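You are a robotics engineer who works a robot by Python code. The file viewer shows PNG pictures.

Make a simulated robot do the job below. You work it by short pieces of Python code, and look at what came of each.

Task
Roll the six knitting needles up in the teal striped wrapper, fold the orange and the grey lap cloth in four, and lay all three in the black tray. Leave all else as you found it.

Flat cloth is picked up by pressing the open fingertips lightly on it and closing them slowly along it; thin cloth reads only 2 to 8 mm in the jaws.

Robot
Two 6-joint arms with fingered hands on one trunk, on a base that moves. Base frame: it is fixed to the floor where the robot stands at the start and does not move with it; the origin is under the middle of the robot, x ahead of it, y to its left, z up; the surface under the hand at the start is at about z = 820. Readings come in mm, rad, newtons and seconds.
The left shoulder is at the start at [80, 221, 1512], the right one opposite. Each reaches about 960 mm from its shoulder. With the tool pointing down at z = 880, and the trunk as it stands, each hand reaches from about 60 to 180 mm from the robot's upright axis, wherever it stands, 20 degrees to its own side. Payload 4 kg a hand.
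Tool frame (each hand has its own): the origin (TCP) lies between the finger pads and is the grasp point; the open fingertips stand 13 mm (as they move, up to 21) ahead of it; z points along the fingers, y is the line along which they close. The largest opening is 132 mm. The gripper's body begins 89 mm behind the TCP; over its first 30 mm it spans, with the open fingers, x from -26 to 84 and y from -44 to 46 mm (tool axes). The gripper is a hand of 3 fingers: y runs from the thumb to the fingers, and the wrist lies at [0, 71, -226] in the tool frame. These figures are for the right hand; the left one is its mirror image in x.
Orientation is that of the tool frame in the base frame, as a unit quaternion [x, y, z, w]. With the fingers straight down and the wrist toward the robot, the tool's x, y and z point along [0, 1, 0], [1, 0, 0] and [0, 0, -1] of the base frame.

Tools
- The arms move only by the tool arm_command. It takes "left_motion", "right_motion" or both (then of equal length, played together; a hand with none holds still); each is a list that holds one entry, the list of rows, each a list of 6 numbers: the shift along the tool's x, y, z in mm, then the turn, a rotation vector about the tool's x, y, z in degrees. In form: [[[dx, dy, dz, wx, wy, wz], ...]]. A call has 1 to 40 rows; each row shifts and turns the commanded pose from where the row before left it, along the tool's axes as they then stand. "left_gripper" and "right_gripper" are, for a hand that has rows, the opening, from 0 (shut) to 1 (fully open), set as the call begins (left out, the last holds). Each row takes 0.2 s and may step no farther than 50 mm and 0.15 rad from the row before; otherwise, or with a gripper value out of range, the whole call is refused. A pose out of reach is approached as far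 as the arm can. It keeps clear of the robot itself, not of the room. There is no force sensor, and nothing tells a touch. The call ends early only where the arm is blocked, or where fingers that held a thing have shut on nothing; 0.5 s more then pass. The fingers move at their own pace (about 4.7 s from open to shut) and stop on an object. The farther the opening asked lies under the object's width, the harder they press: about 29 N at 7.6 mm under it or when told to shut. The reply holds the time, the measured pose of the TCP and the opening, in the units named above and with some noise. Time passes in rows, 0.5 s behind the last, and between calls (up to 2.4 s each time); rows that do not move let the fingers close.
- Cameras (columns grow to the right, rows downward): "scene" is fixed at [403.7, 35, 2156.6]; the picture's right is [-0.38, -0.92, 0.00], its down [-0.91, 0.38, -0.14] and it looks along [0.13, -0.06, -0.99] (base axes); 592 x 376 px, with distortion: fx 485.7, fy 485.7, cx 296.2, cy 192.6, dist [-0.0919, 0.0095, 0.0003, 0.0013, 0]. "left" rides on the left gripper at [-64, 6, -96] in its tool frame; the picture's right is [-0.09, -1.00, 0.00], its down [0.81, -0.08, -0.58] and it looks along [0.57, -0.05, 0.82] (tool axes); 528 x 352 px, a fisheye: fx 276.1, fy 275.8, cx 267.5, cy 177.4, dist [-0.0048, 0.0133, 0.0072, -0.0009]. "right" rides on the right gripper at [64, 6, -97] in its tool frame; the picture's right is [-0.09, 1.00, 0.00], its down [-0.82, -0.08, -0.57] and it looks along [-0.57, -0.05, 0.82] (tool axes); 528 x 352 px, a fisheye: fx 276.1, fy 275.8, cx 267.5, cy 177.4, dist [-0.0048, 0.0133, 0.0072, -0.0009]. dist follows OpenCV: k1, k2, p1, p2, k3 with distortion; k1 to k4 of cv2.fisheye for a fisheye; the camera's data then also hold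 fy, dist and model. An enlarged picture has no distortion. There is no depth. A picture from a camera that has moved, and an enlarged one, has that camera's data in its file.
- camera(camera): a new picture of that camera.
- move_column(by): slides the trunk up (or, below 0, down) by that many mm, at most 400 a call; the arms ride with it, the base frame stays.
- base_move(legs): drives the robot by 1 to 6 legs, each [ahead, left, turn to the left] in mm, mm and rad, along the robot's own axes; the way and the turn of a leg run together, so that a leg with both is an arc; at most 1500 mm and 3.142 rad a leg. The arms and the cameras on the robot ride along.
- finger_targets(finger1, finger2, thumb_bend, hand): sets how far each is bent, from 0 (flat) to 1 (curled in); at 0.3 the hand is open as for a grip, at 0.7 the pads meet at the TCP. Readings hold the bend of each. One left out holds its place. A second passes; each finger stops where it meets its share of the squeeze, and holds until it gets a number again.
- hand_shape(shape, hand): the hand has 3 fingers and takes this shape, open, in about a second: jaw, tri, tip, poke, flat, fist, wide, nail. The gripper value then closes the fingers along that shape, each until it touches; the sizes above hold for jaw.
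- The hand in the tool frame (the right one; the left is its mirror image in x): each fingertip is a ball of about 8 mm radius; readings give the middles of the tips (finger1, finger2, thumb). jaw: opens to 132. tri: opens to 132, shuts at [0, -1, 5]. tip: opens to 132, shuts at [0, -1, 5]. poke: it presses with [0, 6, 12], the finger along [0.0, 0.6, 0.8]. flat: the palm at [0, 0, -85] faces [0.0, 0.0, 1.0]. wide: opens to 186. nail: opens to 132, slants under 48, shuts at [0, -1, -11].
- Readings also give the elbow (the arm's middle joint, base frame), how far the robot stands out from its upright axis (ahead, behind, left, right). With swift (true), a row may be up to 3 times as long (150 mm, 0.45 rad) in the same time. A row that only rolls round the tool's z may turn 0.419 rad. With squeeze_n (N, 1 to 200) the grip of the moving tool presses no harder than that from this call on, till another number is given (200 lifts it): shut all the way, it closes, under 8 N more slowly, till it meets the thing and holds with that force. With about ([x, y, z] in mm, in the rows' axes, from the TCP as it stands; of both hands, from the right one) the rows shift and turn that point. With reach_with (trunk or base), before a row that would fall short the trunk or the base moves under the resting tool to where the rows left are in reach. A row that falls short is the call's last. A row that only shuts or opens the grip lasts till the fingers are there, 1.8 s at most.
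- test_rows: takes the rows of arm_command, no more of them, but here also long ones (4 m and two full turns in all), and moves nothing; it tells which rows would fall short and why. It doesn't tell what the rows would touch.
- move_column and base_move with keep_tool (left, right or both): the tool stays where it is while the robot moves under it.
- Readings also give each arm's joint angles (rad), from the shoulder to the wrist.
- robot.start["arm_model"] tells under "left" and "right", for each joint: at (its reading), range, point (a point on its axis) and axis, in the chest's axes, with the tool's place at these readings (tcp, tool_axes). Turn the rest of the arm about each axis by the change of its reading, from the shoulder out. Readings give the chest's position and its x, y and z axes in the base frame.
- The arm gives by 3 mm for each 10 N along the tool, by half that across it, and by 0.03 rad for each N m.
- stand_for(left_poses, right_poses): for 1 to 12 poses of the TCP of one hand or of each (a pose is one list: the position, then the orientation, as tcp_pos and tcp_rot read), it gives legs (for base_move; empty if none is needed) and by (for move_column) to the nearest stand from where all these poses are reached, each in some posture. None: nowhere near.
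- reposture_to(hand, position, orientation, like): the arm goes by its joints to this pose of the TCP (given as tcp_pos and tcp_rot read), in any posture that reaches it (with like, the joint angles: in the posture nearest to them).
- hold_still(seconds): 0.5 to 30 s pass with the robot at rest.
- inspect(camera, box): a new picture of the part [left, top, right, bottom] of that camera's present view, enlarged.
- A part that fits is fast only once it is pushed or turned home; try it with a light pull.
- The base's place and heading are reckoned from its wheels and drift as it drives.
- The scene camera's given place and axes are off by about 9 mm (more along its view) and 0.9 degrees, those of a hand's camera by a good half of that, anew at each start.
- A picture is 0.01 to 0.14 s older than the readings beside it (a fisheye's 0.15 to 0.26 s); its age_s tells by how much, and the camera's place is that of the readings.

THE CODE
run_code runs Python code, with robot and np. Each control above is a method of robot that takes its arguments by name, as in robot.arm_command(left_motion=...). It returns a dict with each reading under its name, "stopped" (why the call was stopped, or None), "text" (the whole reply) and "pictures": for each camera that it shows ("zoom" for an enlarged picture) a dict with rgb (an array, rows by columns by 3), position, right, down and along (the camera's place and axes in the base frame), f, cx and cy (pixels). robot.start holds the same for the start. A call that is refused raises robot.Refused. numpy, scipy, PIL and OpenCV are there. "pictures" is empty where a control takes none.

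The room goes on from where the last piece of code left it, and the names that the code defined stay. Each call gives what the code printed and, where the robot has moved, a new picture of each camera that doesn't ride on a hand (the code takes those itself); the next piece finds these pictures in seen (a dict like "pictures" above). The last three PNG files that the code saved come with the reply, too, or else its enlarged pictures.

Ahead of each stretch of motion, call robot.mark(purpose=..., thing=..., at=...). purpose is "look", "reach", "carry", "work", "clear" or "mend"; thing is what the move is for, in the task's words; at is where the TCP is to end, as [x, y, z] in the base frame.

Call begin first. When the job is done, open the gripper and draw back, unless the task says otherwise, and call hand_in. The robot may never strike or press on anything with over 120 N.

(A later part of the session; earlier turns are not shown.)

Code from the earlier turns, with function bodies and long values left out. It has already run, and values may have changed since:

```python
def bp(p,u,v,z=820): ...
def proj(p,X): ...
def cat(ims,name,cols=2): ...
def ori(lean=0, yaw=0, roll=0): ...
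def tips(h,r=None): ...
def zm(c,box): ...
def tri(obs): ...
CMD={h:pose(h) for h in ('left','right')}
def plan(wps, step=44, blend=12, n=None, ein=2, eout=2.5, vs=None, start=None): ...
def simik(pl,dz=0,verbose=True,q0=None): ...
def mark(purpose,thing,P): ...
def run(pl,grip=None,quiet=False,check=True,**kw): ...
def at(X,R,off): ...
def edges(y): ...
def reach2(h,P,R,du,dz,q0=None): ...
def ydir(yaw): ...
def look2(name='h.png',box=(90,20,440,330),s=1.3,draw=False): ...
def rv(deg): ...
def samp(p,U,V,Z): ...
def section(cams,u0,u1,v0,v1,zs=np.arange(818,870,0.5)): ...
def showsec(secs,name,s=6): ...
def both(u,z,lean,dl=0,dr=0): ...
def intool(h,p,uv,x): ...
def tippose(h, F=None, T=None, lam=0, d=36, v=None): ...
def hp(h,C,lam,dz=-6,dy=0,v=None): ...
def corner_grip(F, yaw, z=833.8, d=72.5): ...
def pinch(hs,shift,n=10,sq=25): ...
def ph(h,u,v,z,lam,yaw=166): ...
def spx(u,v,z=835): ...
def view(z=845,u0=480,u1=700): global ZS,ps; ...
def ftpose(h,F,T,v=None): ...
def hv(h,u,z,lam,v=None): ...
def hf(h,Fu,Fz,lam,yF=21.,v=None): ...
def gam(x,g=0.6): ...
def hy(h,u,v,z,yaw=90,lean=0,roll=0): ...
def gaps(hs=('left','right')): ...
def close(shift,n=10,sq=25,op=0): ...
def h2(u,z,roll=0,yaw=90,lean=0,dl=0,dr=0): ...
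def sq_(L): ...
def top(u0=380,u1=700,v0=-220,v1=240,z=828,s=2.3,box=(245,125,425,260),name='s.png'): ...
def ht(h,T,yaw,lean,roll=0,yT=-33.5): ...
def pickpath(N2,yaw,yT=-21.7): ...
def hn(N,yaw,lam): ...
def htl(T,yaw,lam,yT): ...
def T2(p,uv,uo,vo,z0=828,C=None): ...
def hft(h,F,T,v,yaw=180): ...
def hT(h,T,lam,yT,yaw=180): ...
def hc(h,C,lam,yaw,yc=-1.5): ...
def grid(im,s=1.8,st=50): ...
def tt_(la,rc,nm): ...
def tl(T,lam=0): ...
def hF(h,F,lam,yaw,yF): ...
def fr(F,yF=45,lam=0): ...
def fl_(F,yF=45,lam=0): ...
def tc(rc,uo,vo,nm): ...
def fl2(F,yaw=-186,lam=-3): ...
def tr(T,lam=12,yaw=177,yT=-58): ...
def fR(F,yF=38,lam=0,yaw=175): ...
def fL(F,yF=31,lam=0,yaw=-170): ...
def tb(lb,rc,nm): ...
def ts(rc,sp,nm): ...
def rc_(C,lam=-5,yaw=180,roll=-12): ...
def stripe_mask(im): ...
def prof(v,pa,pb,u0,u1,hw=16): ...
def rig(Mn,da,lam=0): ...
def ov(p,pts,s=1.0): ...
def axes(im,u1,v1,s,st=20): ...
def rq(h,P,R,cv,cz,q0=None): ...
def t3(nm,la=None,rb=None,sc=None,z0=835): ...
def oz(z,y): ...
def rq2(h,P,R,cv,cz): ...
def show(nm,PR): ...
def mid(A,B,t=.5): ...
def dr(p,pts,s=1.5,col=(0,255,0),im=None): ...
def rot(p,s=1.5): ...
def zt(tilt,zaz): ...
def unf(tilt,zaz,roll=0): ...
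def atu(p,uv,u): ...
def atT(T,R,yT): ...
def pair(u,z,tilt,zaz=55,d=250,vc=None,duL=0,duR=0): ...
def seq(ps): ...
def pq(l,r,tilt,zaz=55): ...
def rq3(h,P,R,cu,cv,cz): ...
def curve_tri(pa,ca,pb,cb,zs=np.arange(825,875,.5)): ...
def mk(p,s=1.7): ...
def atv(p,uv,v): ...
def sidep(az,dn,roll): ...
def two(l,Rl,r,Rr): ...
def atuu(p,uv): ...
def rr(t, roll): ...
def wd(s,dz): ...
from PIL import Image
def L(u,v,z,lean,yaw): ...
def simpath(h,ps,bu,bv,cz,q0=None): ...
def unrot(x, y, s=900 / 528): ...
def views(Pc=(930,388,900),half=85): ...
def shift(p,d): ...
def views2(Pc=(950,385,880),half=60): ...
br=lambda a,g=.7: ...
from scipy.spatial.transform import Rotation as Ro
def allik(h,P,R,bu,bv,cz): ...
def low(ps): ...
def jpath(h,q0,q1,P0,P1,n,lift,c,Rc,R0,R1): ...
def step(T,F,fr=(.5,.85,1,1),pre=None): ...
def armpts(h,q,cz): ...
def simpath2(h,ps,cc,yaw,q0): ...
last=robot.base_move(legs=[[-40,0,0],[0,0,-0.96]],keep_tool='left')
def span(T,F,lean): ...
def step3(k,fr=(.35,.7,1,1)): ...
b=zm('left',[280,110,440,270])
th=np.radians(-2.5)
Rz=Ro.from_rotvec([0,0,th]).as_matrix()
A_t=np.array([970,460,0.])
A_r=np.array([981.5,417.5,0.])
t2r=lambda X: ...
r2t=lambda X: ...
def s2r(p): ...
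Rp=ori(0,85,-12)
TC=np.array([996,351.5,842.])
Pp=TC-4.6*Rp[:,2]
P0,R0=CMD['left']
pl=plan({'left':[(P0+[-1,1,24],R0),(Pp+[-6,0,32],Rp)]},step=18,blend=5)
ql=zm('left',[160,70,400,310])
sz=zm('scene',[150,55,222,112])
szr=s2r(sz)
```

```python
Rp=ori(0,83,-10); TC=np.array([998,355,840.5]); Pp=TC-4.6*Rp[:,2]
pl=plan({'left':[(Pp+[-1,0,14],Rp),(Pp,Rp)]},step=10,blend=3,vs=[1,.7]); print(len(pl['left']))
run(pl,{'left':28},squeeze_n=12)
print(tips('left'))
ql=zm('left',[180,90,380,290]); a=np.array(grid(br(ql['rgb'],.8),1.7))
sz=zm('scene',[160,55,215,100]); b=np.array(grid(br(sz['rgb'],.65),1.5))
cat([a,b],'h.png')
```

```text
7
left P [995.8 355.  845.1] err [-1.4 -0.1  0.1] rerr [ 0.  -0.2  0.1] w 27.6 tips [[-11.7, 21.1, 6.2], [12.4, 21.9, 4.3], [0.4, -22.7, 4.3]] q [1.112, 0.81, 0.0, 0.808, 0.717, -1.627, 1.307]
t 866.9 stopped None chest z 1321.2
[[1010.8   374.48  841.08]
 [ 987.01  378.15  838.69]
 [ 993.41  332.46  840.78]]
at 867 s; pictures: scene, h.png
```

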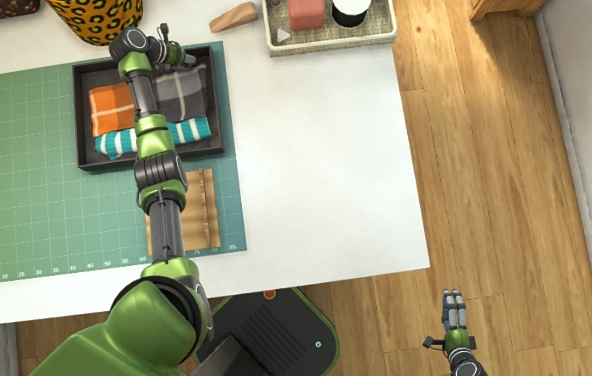

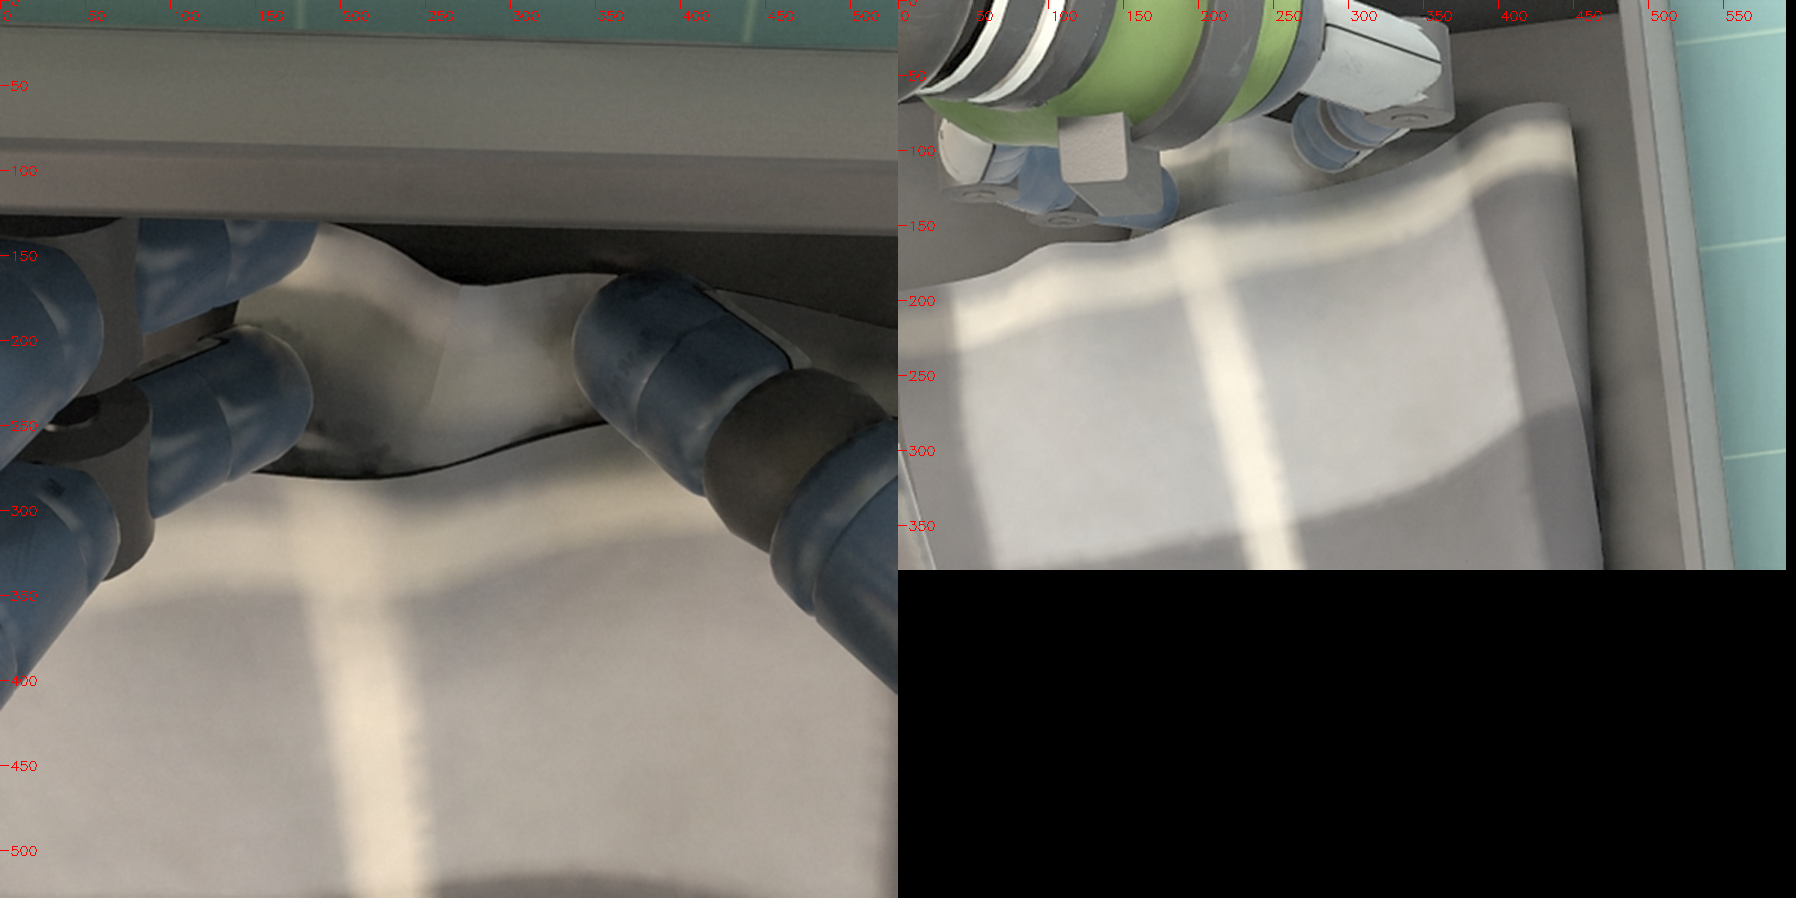

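```python
P0,R0=CMD['left']; P1=P0+[0,0,-1.3]
run({'left':[(P1,R0)]*7},{'left':0},squeeze_n=12)
print(gaps(['left'])); print(tips('left'))
ql=zm('left',[180,90,380,290]); a=np.array(grid(br(ql['rgb'],.8),1.7))
sz=zm('scene',[160,55,215,100]); b=np.array(grid(br(sz['rgb'],.65),1.5))
cat([a,b],'h.png')
```

```text
left P [995.8 355.5 845.7] err [-1.4  0.4  2. ] rerr [ 0.1 -0.2  0.3] w 0.0 tips [[-11.6, 6.1, 7.3], [11.6, 5.7, 6.0], [0.3, -9.6, 6.8]] q [1.11, 0.815, 0.0, 0.801, 0.716, -1.623, 1.306]
t 868.8 stopped None chest z 1321.2
{'left': (np.float64(15.7), np.float64(15.3))}
[[1009.18  360.06  840.57]
 [ 986.22  362.37  837.76]
 [ 995.62  345.85  838.93]]
at 869 s; pictures: scene, h.png
```

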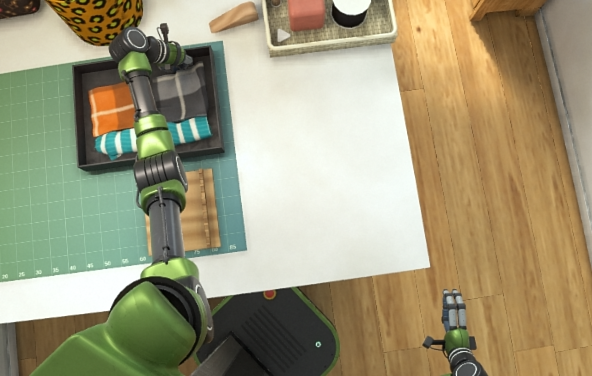

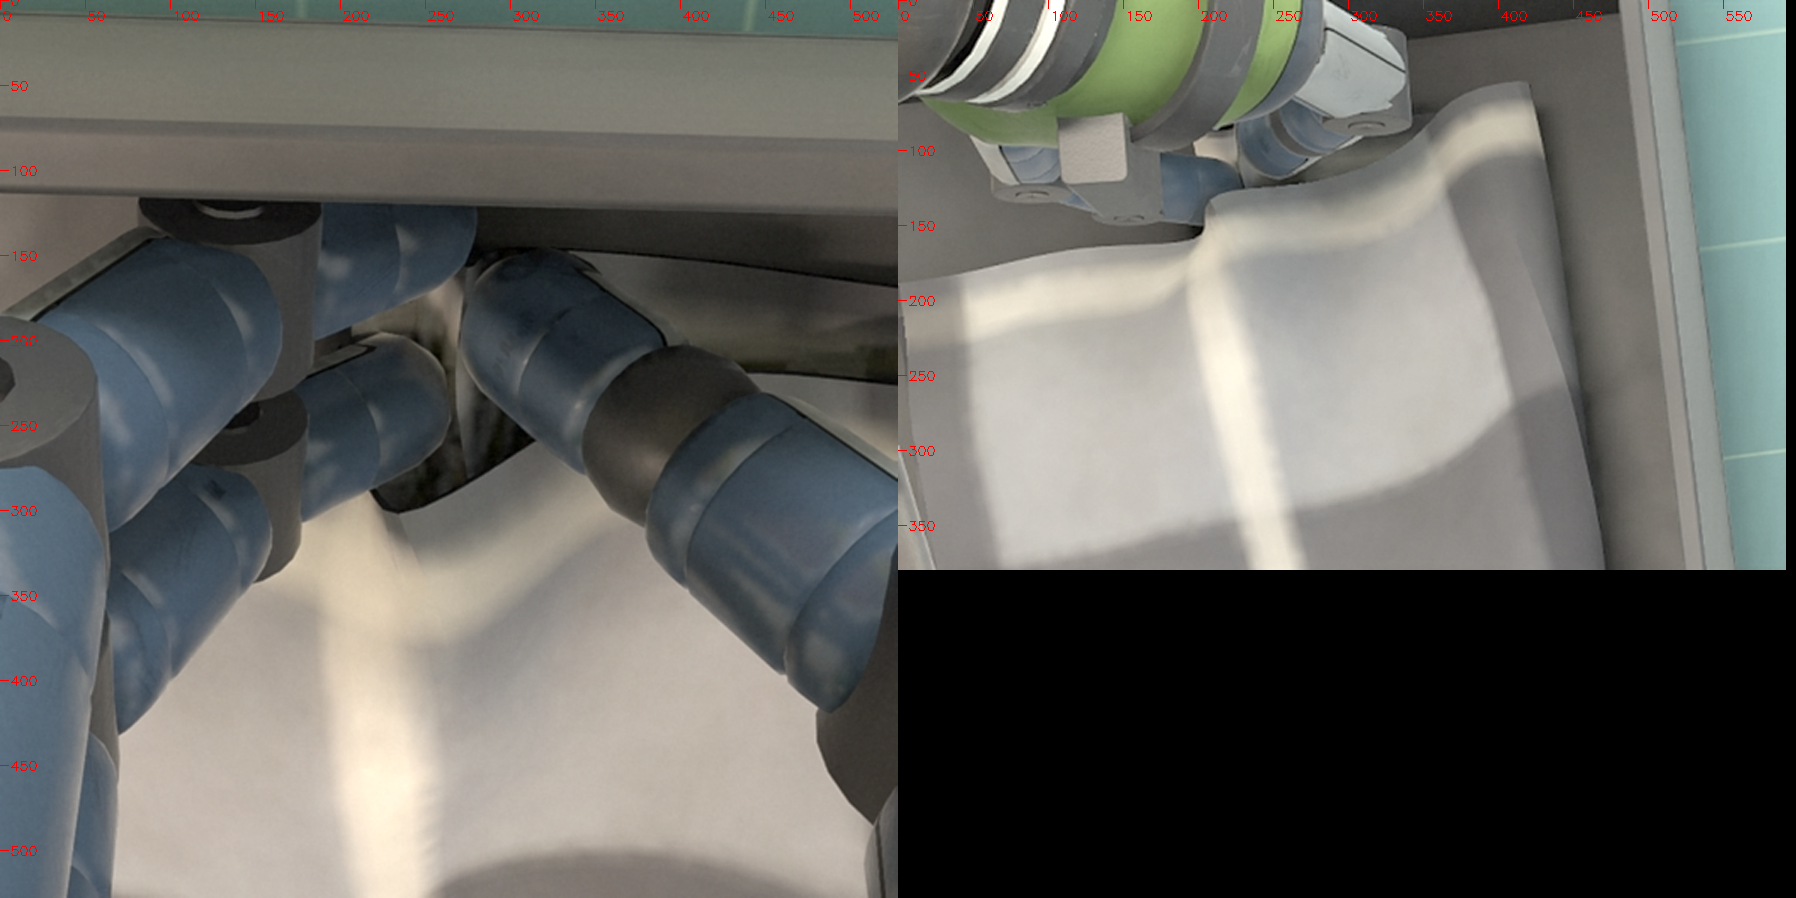

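```python
P0,R0=CMD['left']; P1=P0+[0,0,3.2]
run({'left':[(P1,R0)]*3},{'left':0},squeeze_n=20)
print(gaps(['left'])); print(tips('left'))
ql=zm('left',[180,90,380,290]); a=np.array(grid(br(ql['rgb'],.7),1.7))
sz=zm('scene',[160,55,215,100]); b=np.array(grid(br(sz['rgb'],.65),1.5))
cat([a,b],'h.png')
```

```text
left P [995.6 354.8 845.6] err [-1.6 -0.3 -1.3] rerr [ 0.  -0.1  0.3] w 0.0 tips [[-11.6, 6.1, 7.3], [11.6, 5.7, 6.0], [0.4, -9.4, 5.5]] q [1.112, 0.81, 0.0, 0.812, 0.719, -1.628, 1.309]
t 870.0 stopped None chest z 1321.2
{'left': (np.float64(15.5), np.float64(15.1))}
[[1008.94  359.36  840.44]
 [ 985.99  361.67  837.67]
 [ 995.08  345.39  840.11]]
at 870 s; pictures: scene, h.png
```

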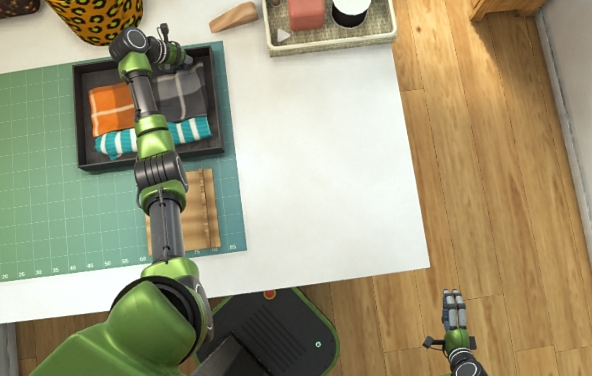

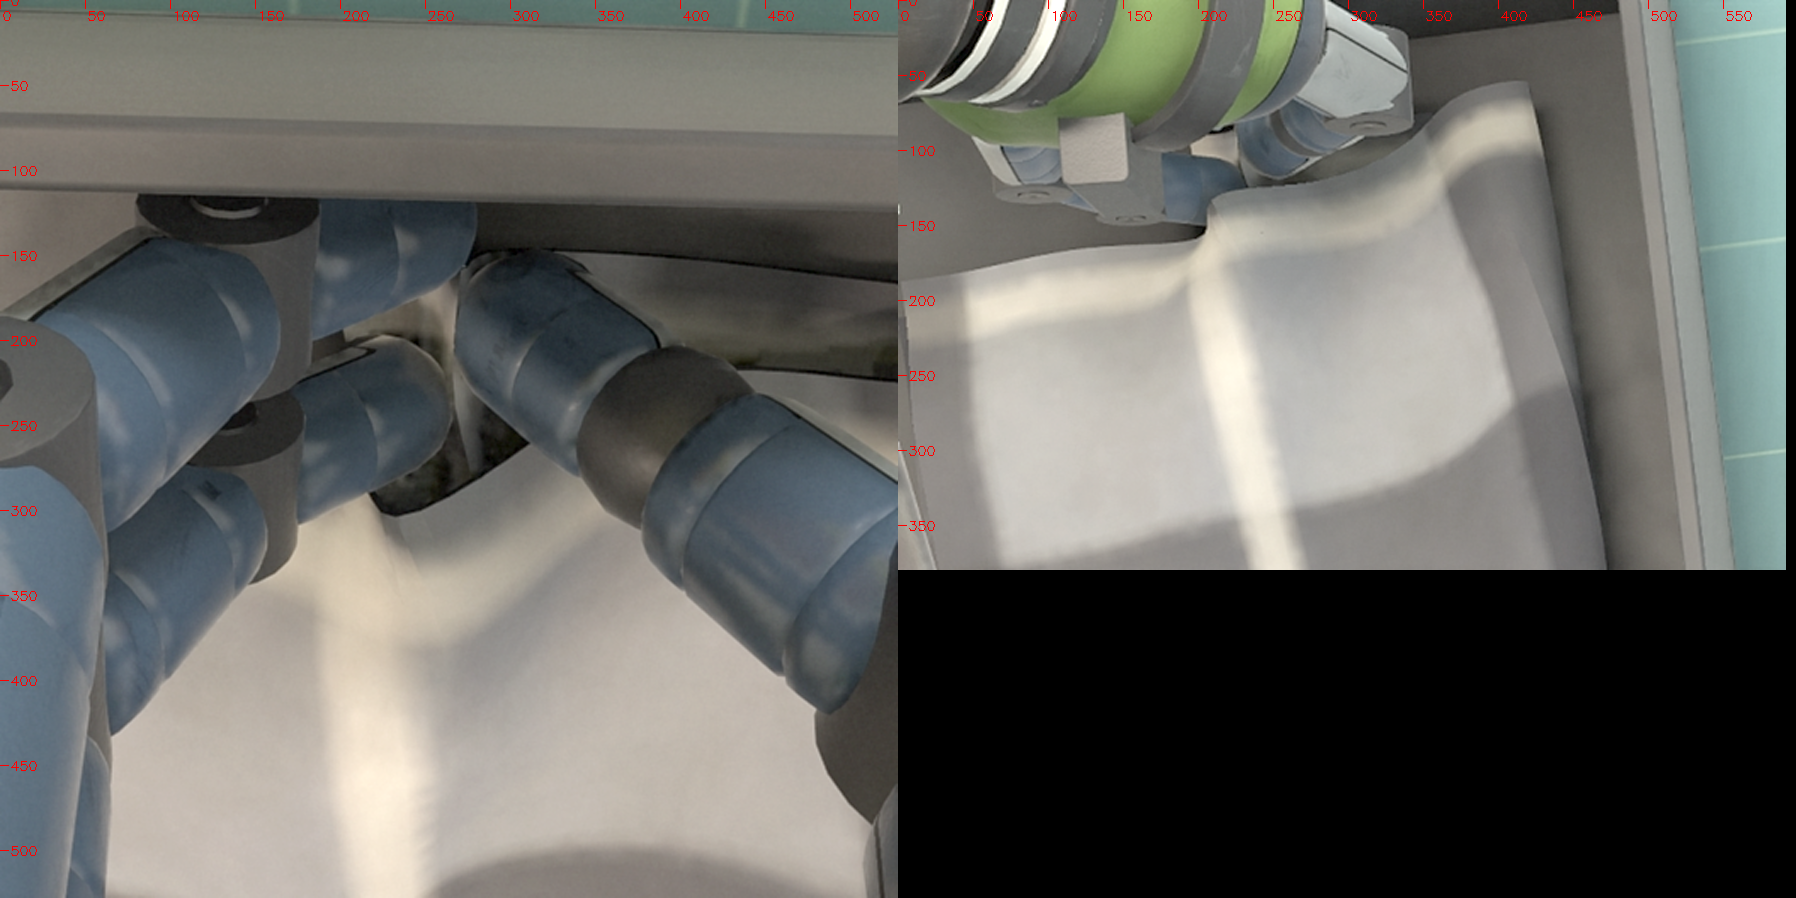

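```python
W=[(np.array([991,362,876.]),ori(0,86,-10)),(np.array([978,398,886.]),ori(0,95,-10)),(np.array([976,416,878.]),ori(0,98,-10))]
mark('mend','grey lap cloth',W[-1][0])
pl=plan({'left':W},step=13,blend=6); print(len(pl['left'])); simik(pl)
run(pl); print(gaps(['left']))
ql=zm('left',[130,40,430,340]); Image.fromarray(np.array(grid(br(ql['rgb'],.8),1.9))).save('h.png')
sz=zm('scene',[135,55,222,125]); Image.fromarray(np.array(grid(br(sz['rgb'],.65),2.5))).save('s.png')
```

```text
11
left n 11 max err 0.2 at 5 qmin [ 1.11  0.71  0.    0.78  0.71 -1.68  1.31] qmax [ 1.19  0.83  0.    1.09  0.72 -1.62  1.56] dq 0.06
left P [974.2 415.7 877.9] err [-1.8 -0.3 -0.1] rerr [-0.2 -0.3 -0. ] w 0.0 tips [[-11.6, 6.1, 7.3], [11.6, 5.7, 6.0], [-0.1, -9.3, 5.2]] q [1.203, 0.693, 0.0, 1.119, 0.716, -1.66, 1.559]
t 872.6 stopped None chest z 1321.2
{'left': (np.float64(15.4), np.float64(15.0))}
at 873 s; pictures: scene, h.png, s.png
```

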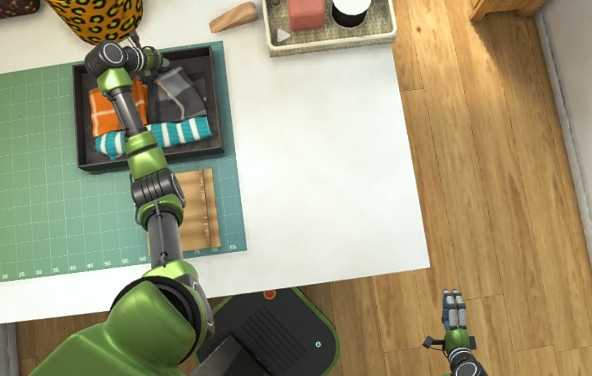

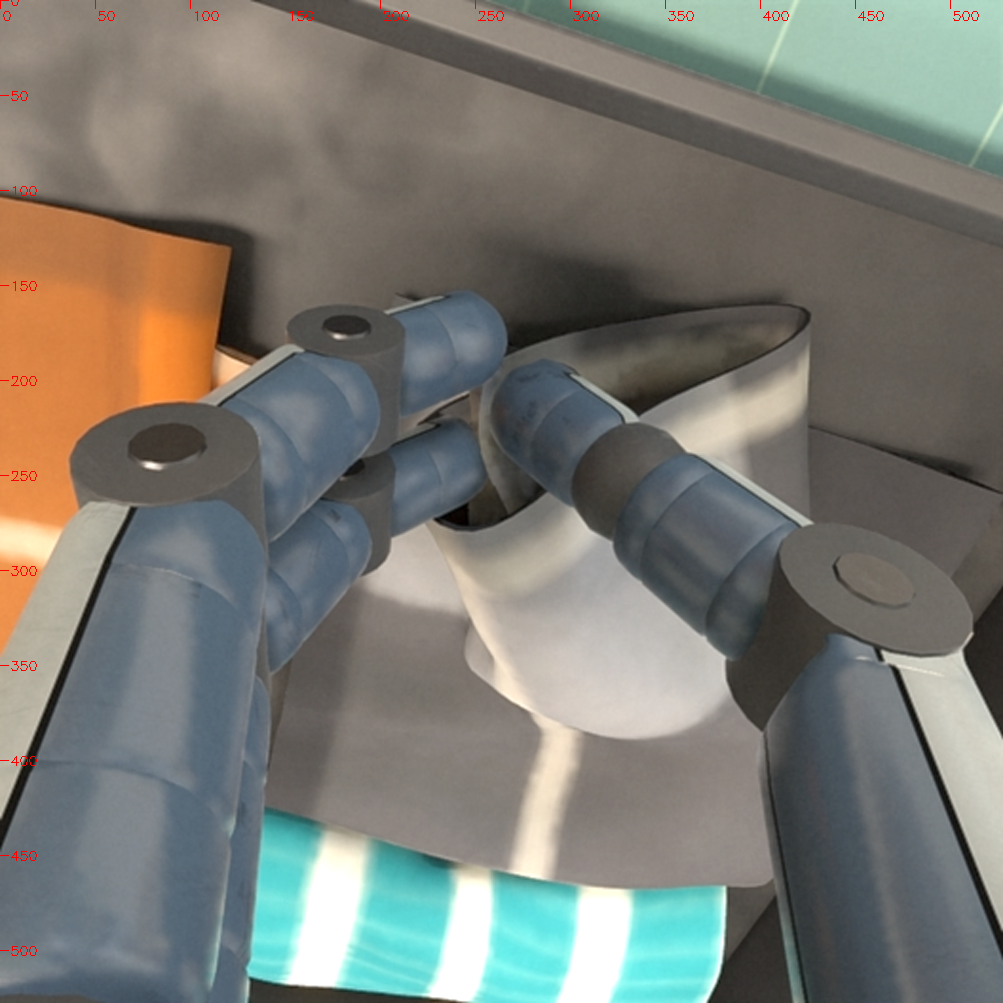

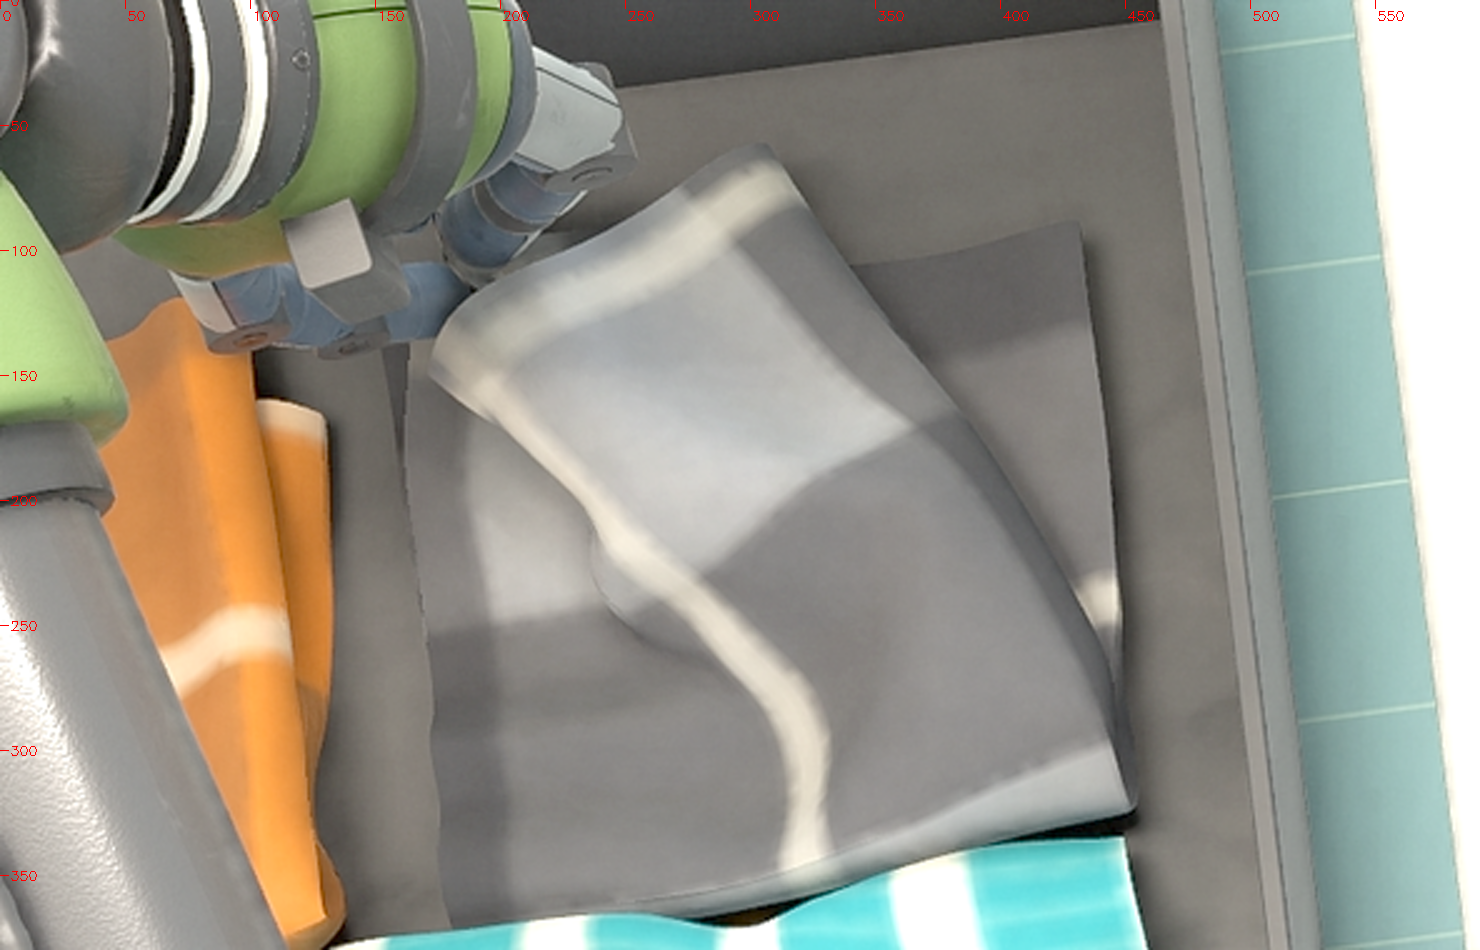

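```python
a=zm('left',[200,100,330,230]); b=zm('scene',[140,62,180,98])
cat([np.array(grid(br(a['rgb'],.6),1.7)),np.array(grid(br(b['rgb'],.55),1.5))],'h.png')
szr=s2r(sz)
for nm,uv,z in [('F_near',(432,89),831),('near fold mid',(448,240),831),('near end',(343,106),831),('far loop',(303,58),850),('K side',(163,140),831),('Kn side',(153,142),829),('hump L',(172,148),880),('C',(454,323),850)]:
    print(nm,bp(szr,*uv,z).round(1))
print('loop',tri([(szr,(305,58)),(ql,(425,163))]))
print('hump top',tri([(szr,(180,128)),(ql,(243,277))]))
print('bit',bp(ql,208,154,831),bp(ql,208,154,860))
```

```text
F_near [974.2 286.3 831. ]
near fold mid [887.5 290.7 831. ]
near end [973.1 335.6 831. ]
far loop [995.3 349.8 850. ]
K side [971.2 434.8 831. ]
Kn side [972.  440.8 829. ]
hump L [944.  419.3 880. ]
C [834.2 292.1 850. ]
loop (array([998.72, 351.54, 839.38]), [np.float64(1.6754432981438445), np.float64(0.6031595873319481)])
hump top (array([954.54, 415.52, 878.06]), [np.float64(1.4726721461536414), np.float64(0.5301619726153234)])
bit [980.57 435.47 831.  ] [987.05 435.29 860.  ]
at 873 s; pictures: h.png
```

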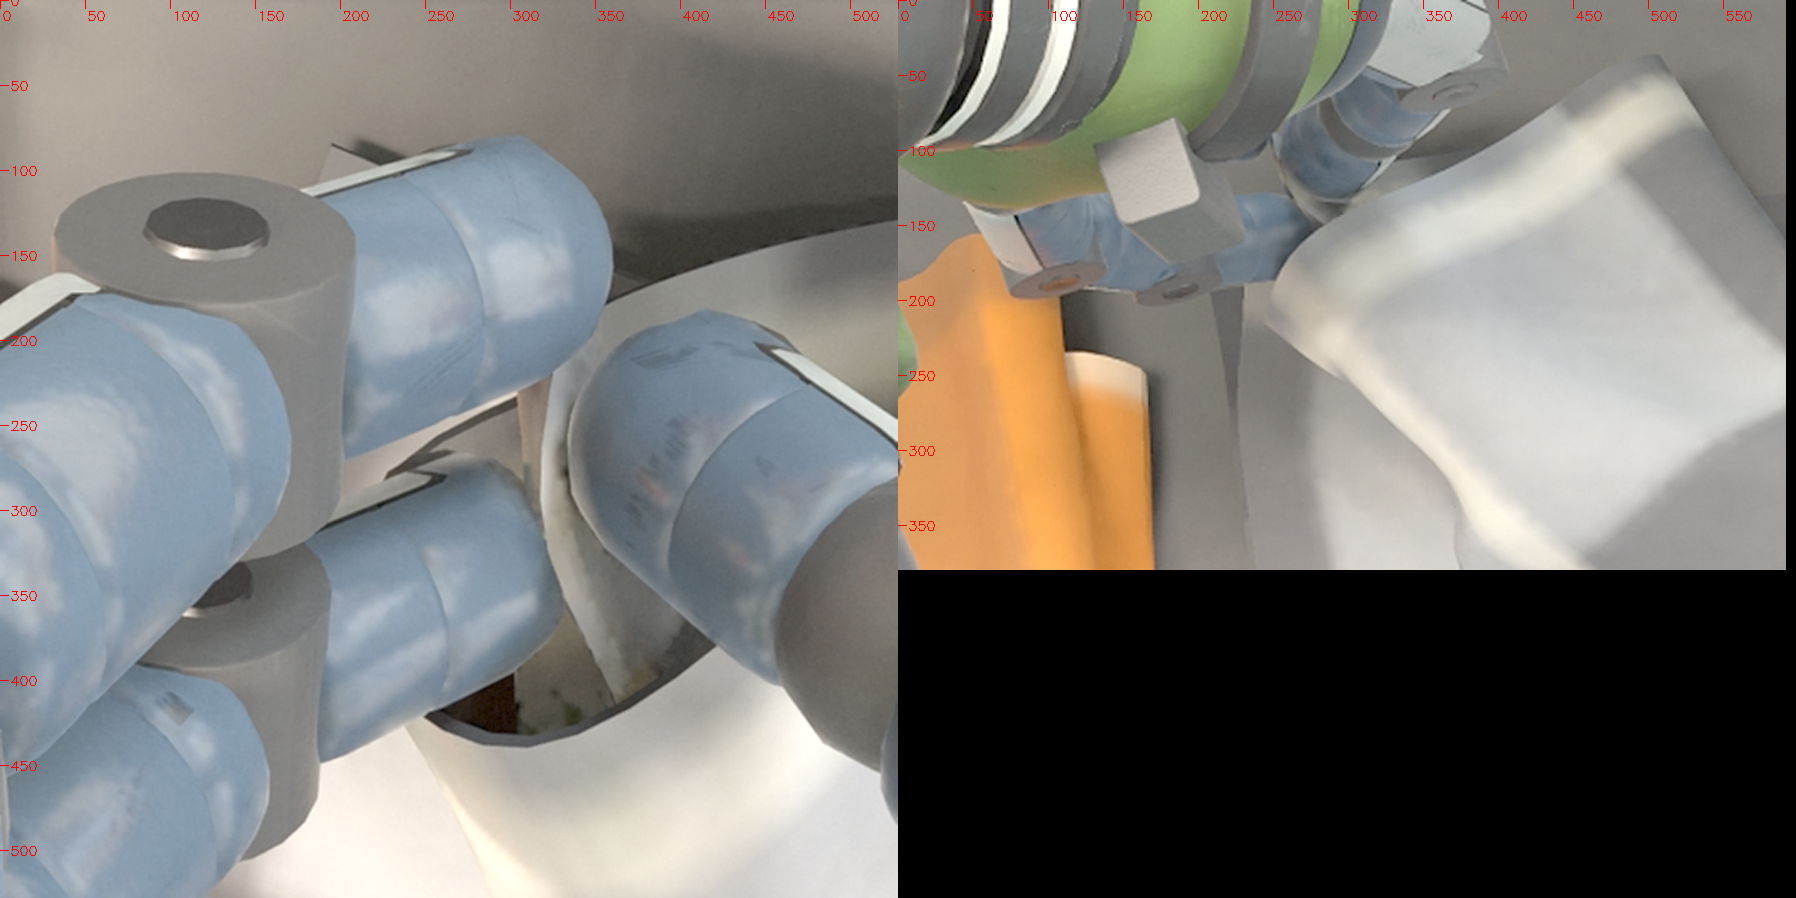

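```python
W=[(np.array([983,414,858.]),ori(0,96,-10)),(np.array([985,405,847.]),ori(0,94,-10))]
mark('mend','grey lap cloth',W[-1][0])
pl=plan({'left':W},step=9,blend=4); print(len(pl['left']))
run(pl,quiet=True)
P0,R0=CMD['left']
pl={'left':[(P0+d,R0) for d in ([0,0,0],[0,0,1],[1,0,3],[2,0,8],[3,-1,16],[4,-3,27],[4,-6,38],[4,-8,45])]}
run(pl,{'left':24})
ql=zm('left',[130,40,430,340]); Image.fromarray(np.array(grid(br(ql['rgb'],.8),1.9))).save('h.png')
sz=zm('scene',[135,55,222,125]); Image.fromarray(np.array(grid(br(sz['rgb'],.65),2.5))).save('s.png')
```

```text
7
left P [986.8 396.6 891.6] err [-2.2 -0.4 -0.4] rerr [-0.1 -0.2  0.2] w 23.4 tips [[-11.5, 20.3, 5.2], [12.0, 18.5, 4.6], [-0.2, -20.3, 4.1]] q [1.171, 0.747, 0.0, 1.063, 0.721, -1.682, 1.531]
t 877.3 stopped None chest z 1321.2
at 877 s; pictures: scene, h.png, s.png
```

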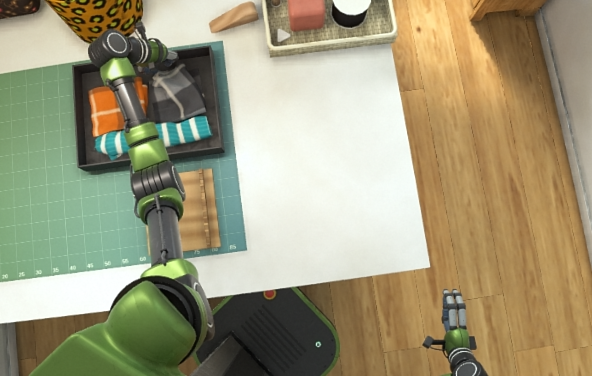

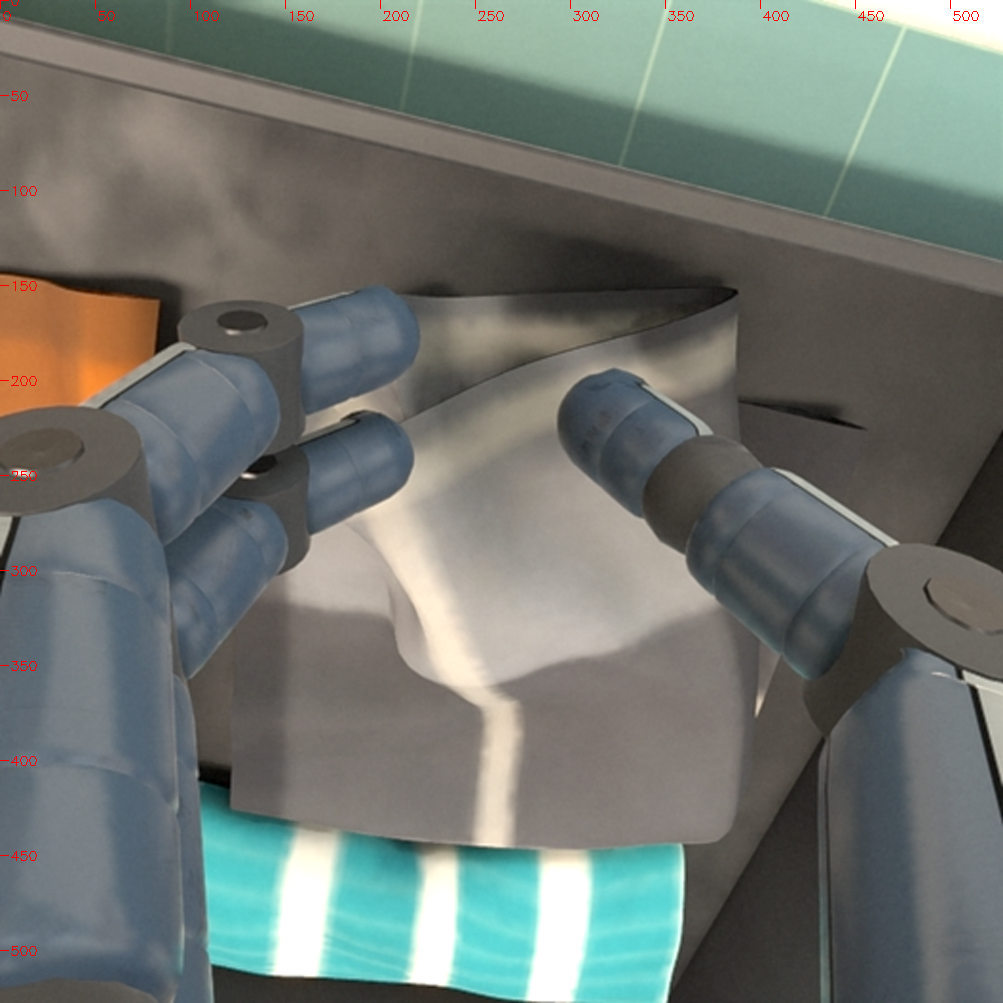

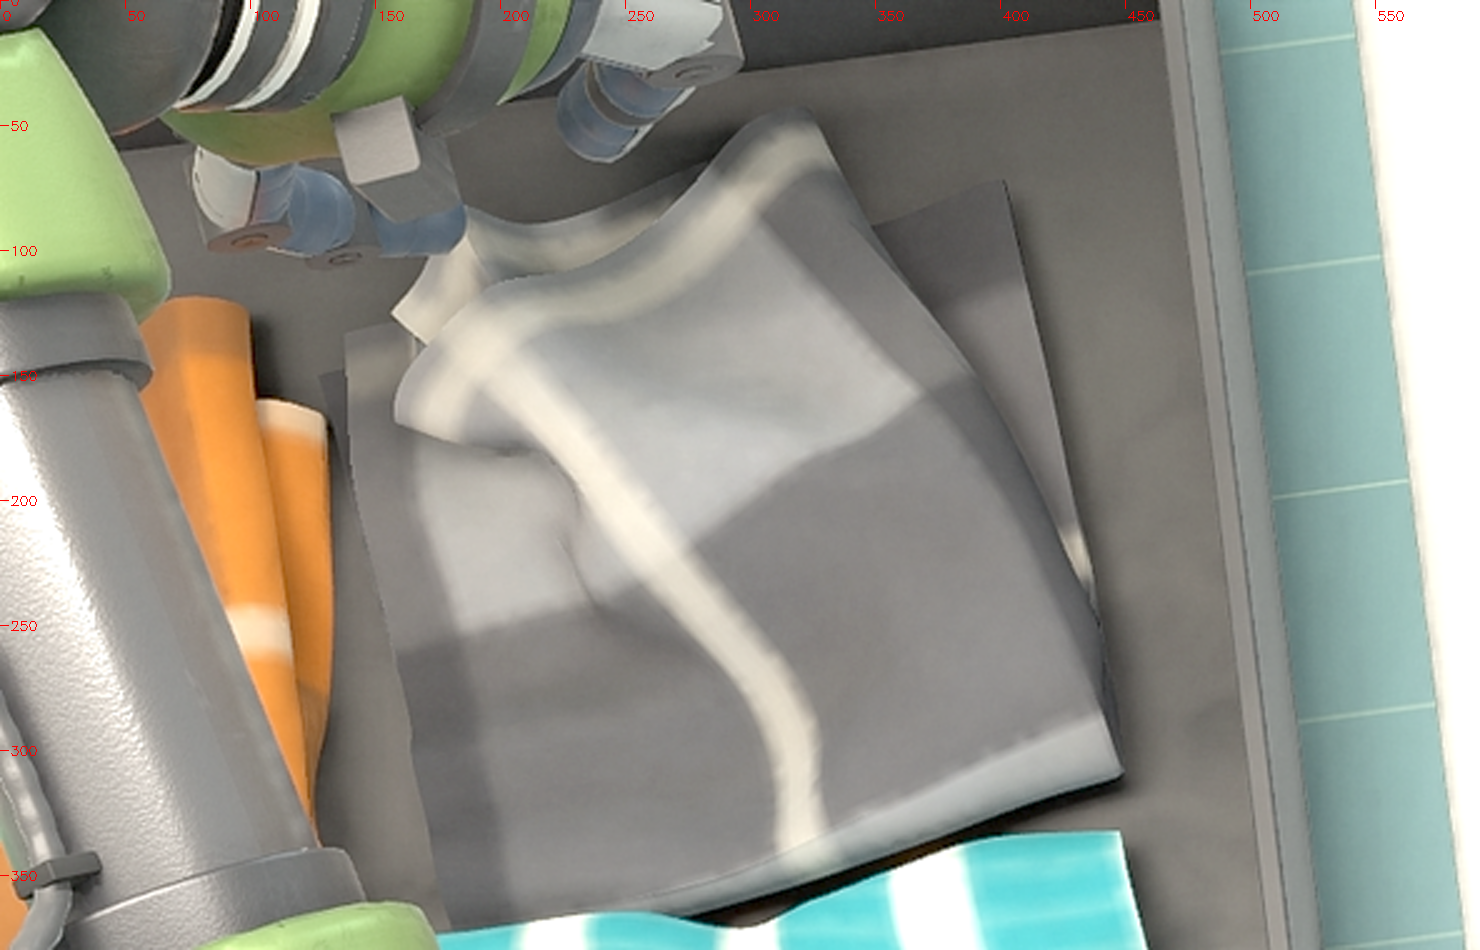

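```python
szr=s2r(sz)
for nm,uv,z in [('F_near',(402,72),831),('near fold mid',(437,228),831),("K'",(157,125),833),('K',(138,133),833),('Kn',(128,150),829),('C',(449,309),845),('E',(181,372),850),('orange',(131,166),835),('fold mid',(390,150),842),('fold2',(350,91),842)]:
    print(nm,bp(szr,*uv,z).round(1))
print('loop nose',tri([(szr,(324,42)),(ql,(388,153))]))
print('band edge',tri([(szr,(284,64)),(ql,(325,177))]))
print('stripe end',tri([(szr,(190,119)),(ql,(208,222))]))
print('inner fin',tri([(szr,(187,82)),(ql,(205,168))]))
print('block corner',tri([(szr,(368,157)),(ql,(365,322))]))
print('F_near cam',bp(ql,456,225,831))
print('stripe/block',tri([(szr,(268,223)),(ql,(248,360))]))
```

```text
F_near [986.8 301.  831. ]
near fold mid [895.3 295.5 831. ]
K' [979.4 436.4 833. ]
K [976.7 447.2 833. ]
Kn [969.8 454.8 829. ]
C [844.  294.2 845. ]
E [833.2 438.3 850. ]
orange [957.8 452.9 835. ]
fold mid [938.9 312.5 842. ]
fold2 [975.9 328.9 842. ]
loop nose (array([1006.14,  340.44,  839.01]), [np.float64(1.9037971960340931), np.float64(0.6853669905723877)])
band edge (array([993.48, 365.01, 844.73]), [np.float64(4.55840366174183), np.float64(1.6410253182271002)])
stripe end (array([969.3 , 412.32, 856.  ]), [np.float64(0.8712684224754035), np.float64(0.31365663209109584)])
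inner fin (array([990.84, 415.25, 853.17]), [np.float64(2.7465424005604806), np.float64(0.9887552642016725)])
block corner (array([929.21, 328.73, 851.57]), [np.float64(6.601710094040764), np.float64(2.376615633854788)])
F_near cam [976.43 293.14 831.  ]
stripe/block (array([902.61, 382.55, 858.  ]), [np.float64(2.7500927031323), np.float64(0.9900333731274923)])
at 877 s; pictures: none, as the robot has not moved
```

```python
Rp=ori(0,112,-5); TC=np.array([980,343,843.5]); Pp=TC-4.6*Rp[:,2]
mark('mend','grey lap cloth',Pp)
pl=plan({'left':[(Pp+[1,6,36],Rp),(Pp+[0,0,14],Rp),(Pp,Rp)]},step=16,blend=5,vs=[1,.8,.5]); print(len(pl['left'])); simik(pl)
run(pl,{'left':34},squeeze_n=18)
print(tips('left'))
ql=zm('left',[160,70,400,310]); a=np.array(grid(br(ql['rgb'],.8),1.7))
sz=zm('scene',[160,55,222,105]); b=np.array(grid(br(sz['rgb'],.65),1.5))
cat([a,b],'h.png')
```

```text
13
left n 13 max err 0.2 at 4 qmin [ 1.06  0.69  0.    1.03  0.63 -1.66  1.54] qmax [ 1.16  0.76  0.    1.11  0.71 -1.43  1.9 ] dq 0.05
left P [977.9 341.7 848.1] err [-1.7 -1.2  0. ] rerr [-0.  -0.1  0.3] w 33.3 tips [[-12.1, 24.9, 6.6], [12.0, 25.3, 5.5], [0.6, -26.1, 4.0]] q [1.068, 0.672, 0.0, 1.077, 0.641, -1.445, 1.868]
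t 880.2 stopped None chest z 1321.2
[[980.16 369.52 842.57]
 [957.71 360.76 841.54]
 [987.56 317.45 844.09]]
at 880 s; pictures: scene, h.png
```

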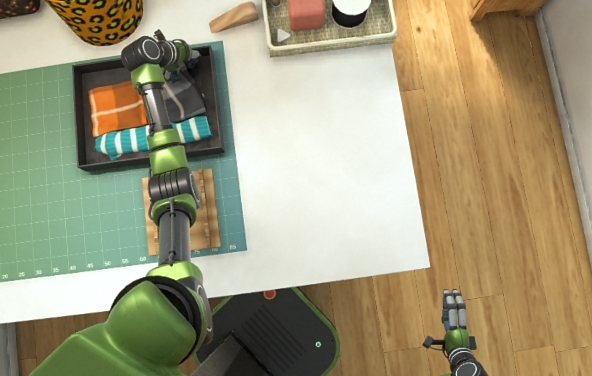

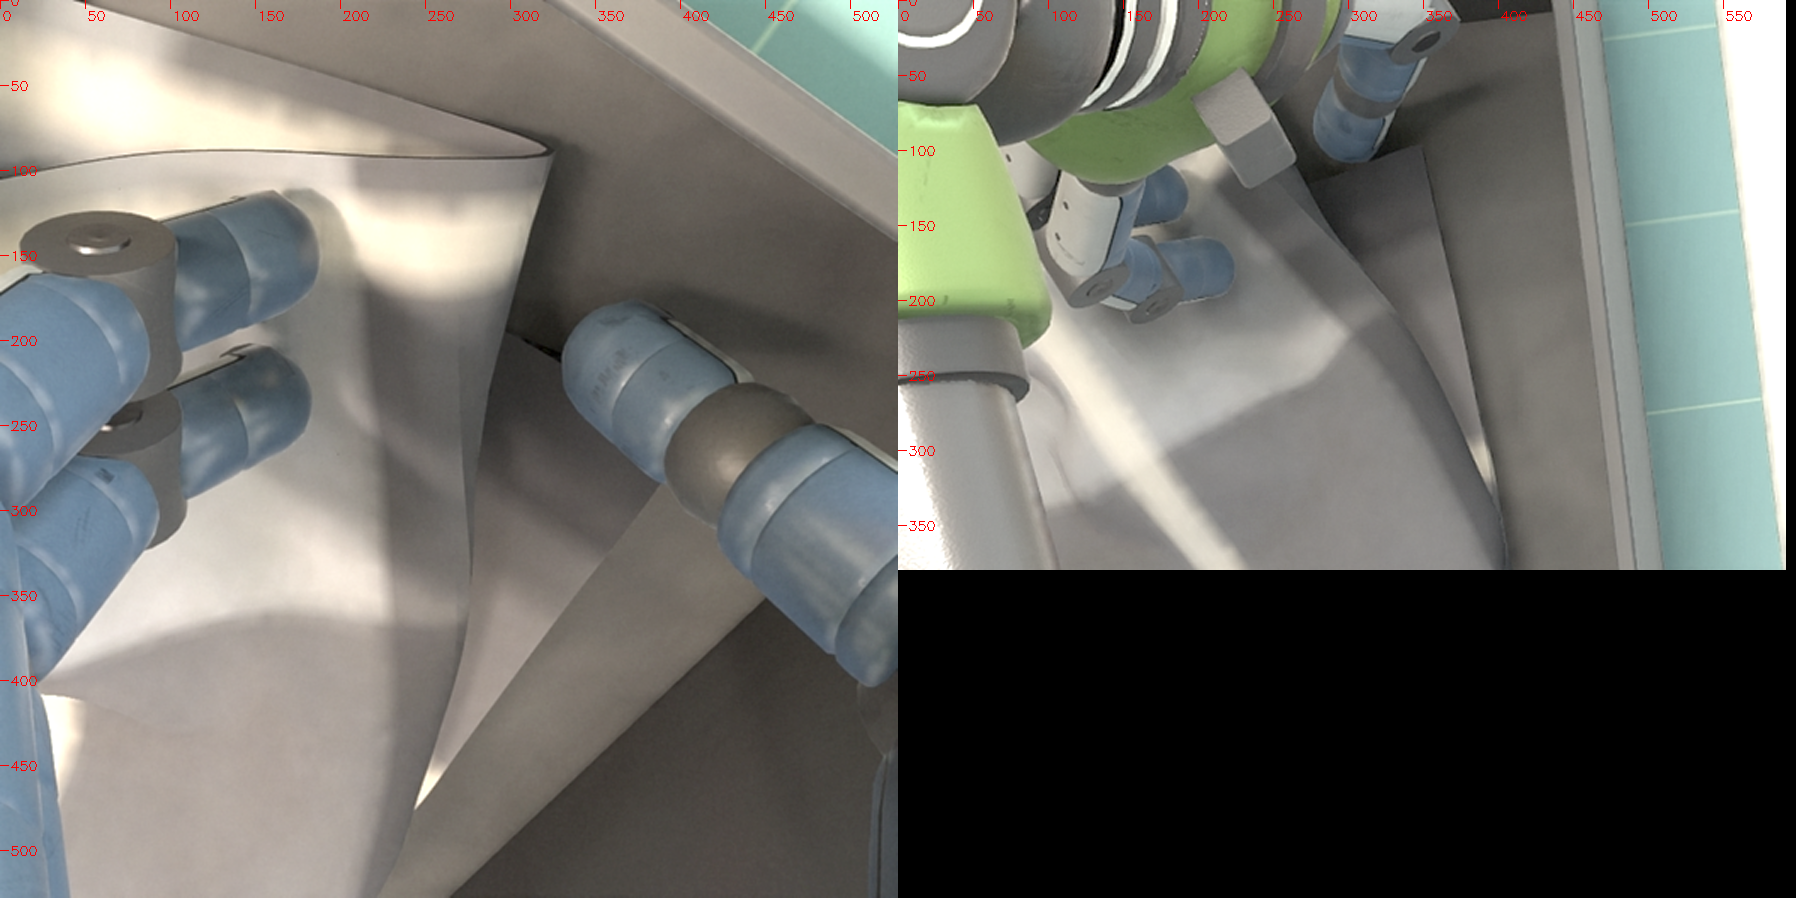

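```python
P0,R0=CMD['left']; R1=ori(6,112,-5); yh=np.array([np.cos(np.radians(112)),np.sin(np.radians(112)),0])
print('thumb/finger z after tilt',(P0+R1@np.array([0,-26,4.3]))[2],(P0+R1@np.array([12,25,5]))[2])
ps=[(P0-yh*d+[0,0,dz],R1) for d,dz in ((0,0),(1,-.3),(3,-.6),(5,-1),(7,-1.3),(8,-1.5),(8,-1.5),(8,-1.5),(8,-1.5))]
run({'left':ps},{'left':0},squeeze_n=18)
print(gaps(['left'])); print(tips('left'))
ql=zm('left',[160,70,400,310]); a=np.array(grid(br(ql['rgb'],.8),1.7))
sz=zm('scene',[160,55,222,105]); b=np.array(grid(br(sz['rgb'],.65),1.5))
cat([a,b],'h.png')
```

```text
thumb/finger z after tilt 841.1045845772643 844.7018804627677
left P [980.9 334.7 847.8] err [-1.7 -0.8  1.2] rerr [-0.2 -0.2  0.1] w 0.0 tips [[-12.5, 5.2, 7.5], [11.4, 6.7, 5.7], [0.2, -9.3, 5.9]] q [1.021, 0.71, 0.0, 1.023, 0.534, -1.445, 1.902]
t 882.6 stopped None chest z 1321.2
{'left': (np.float64(14.5), np.float64(16.0))}
[[990.9  344.96 842.  ]
 [968.12 337.37 841.8 ]
 [984.49 326.74 841.01]]
at 883 s; pictures: scene, h.png
```

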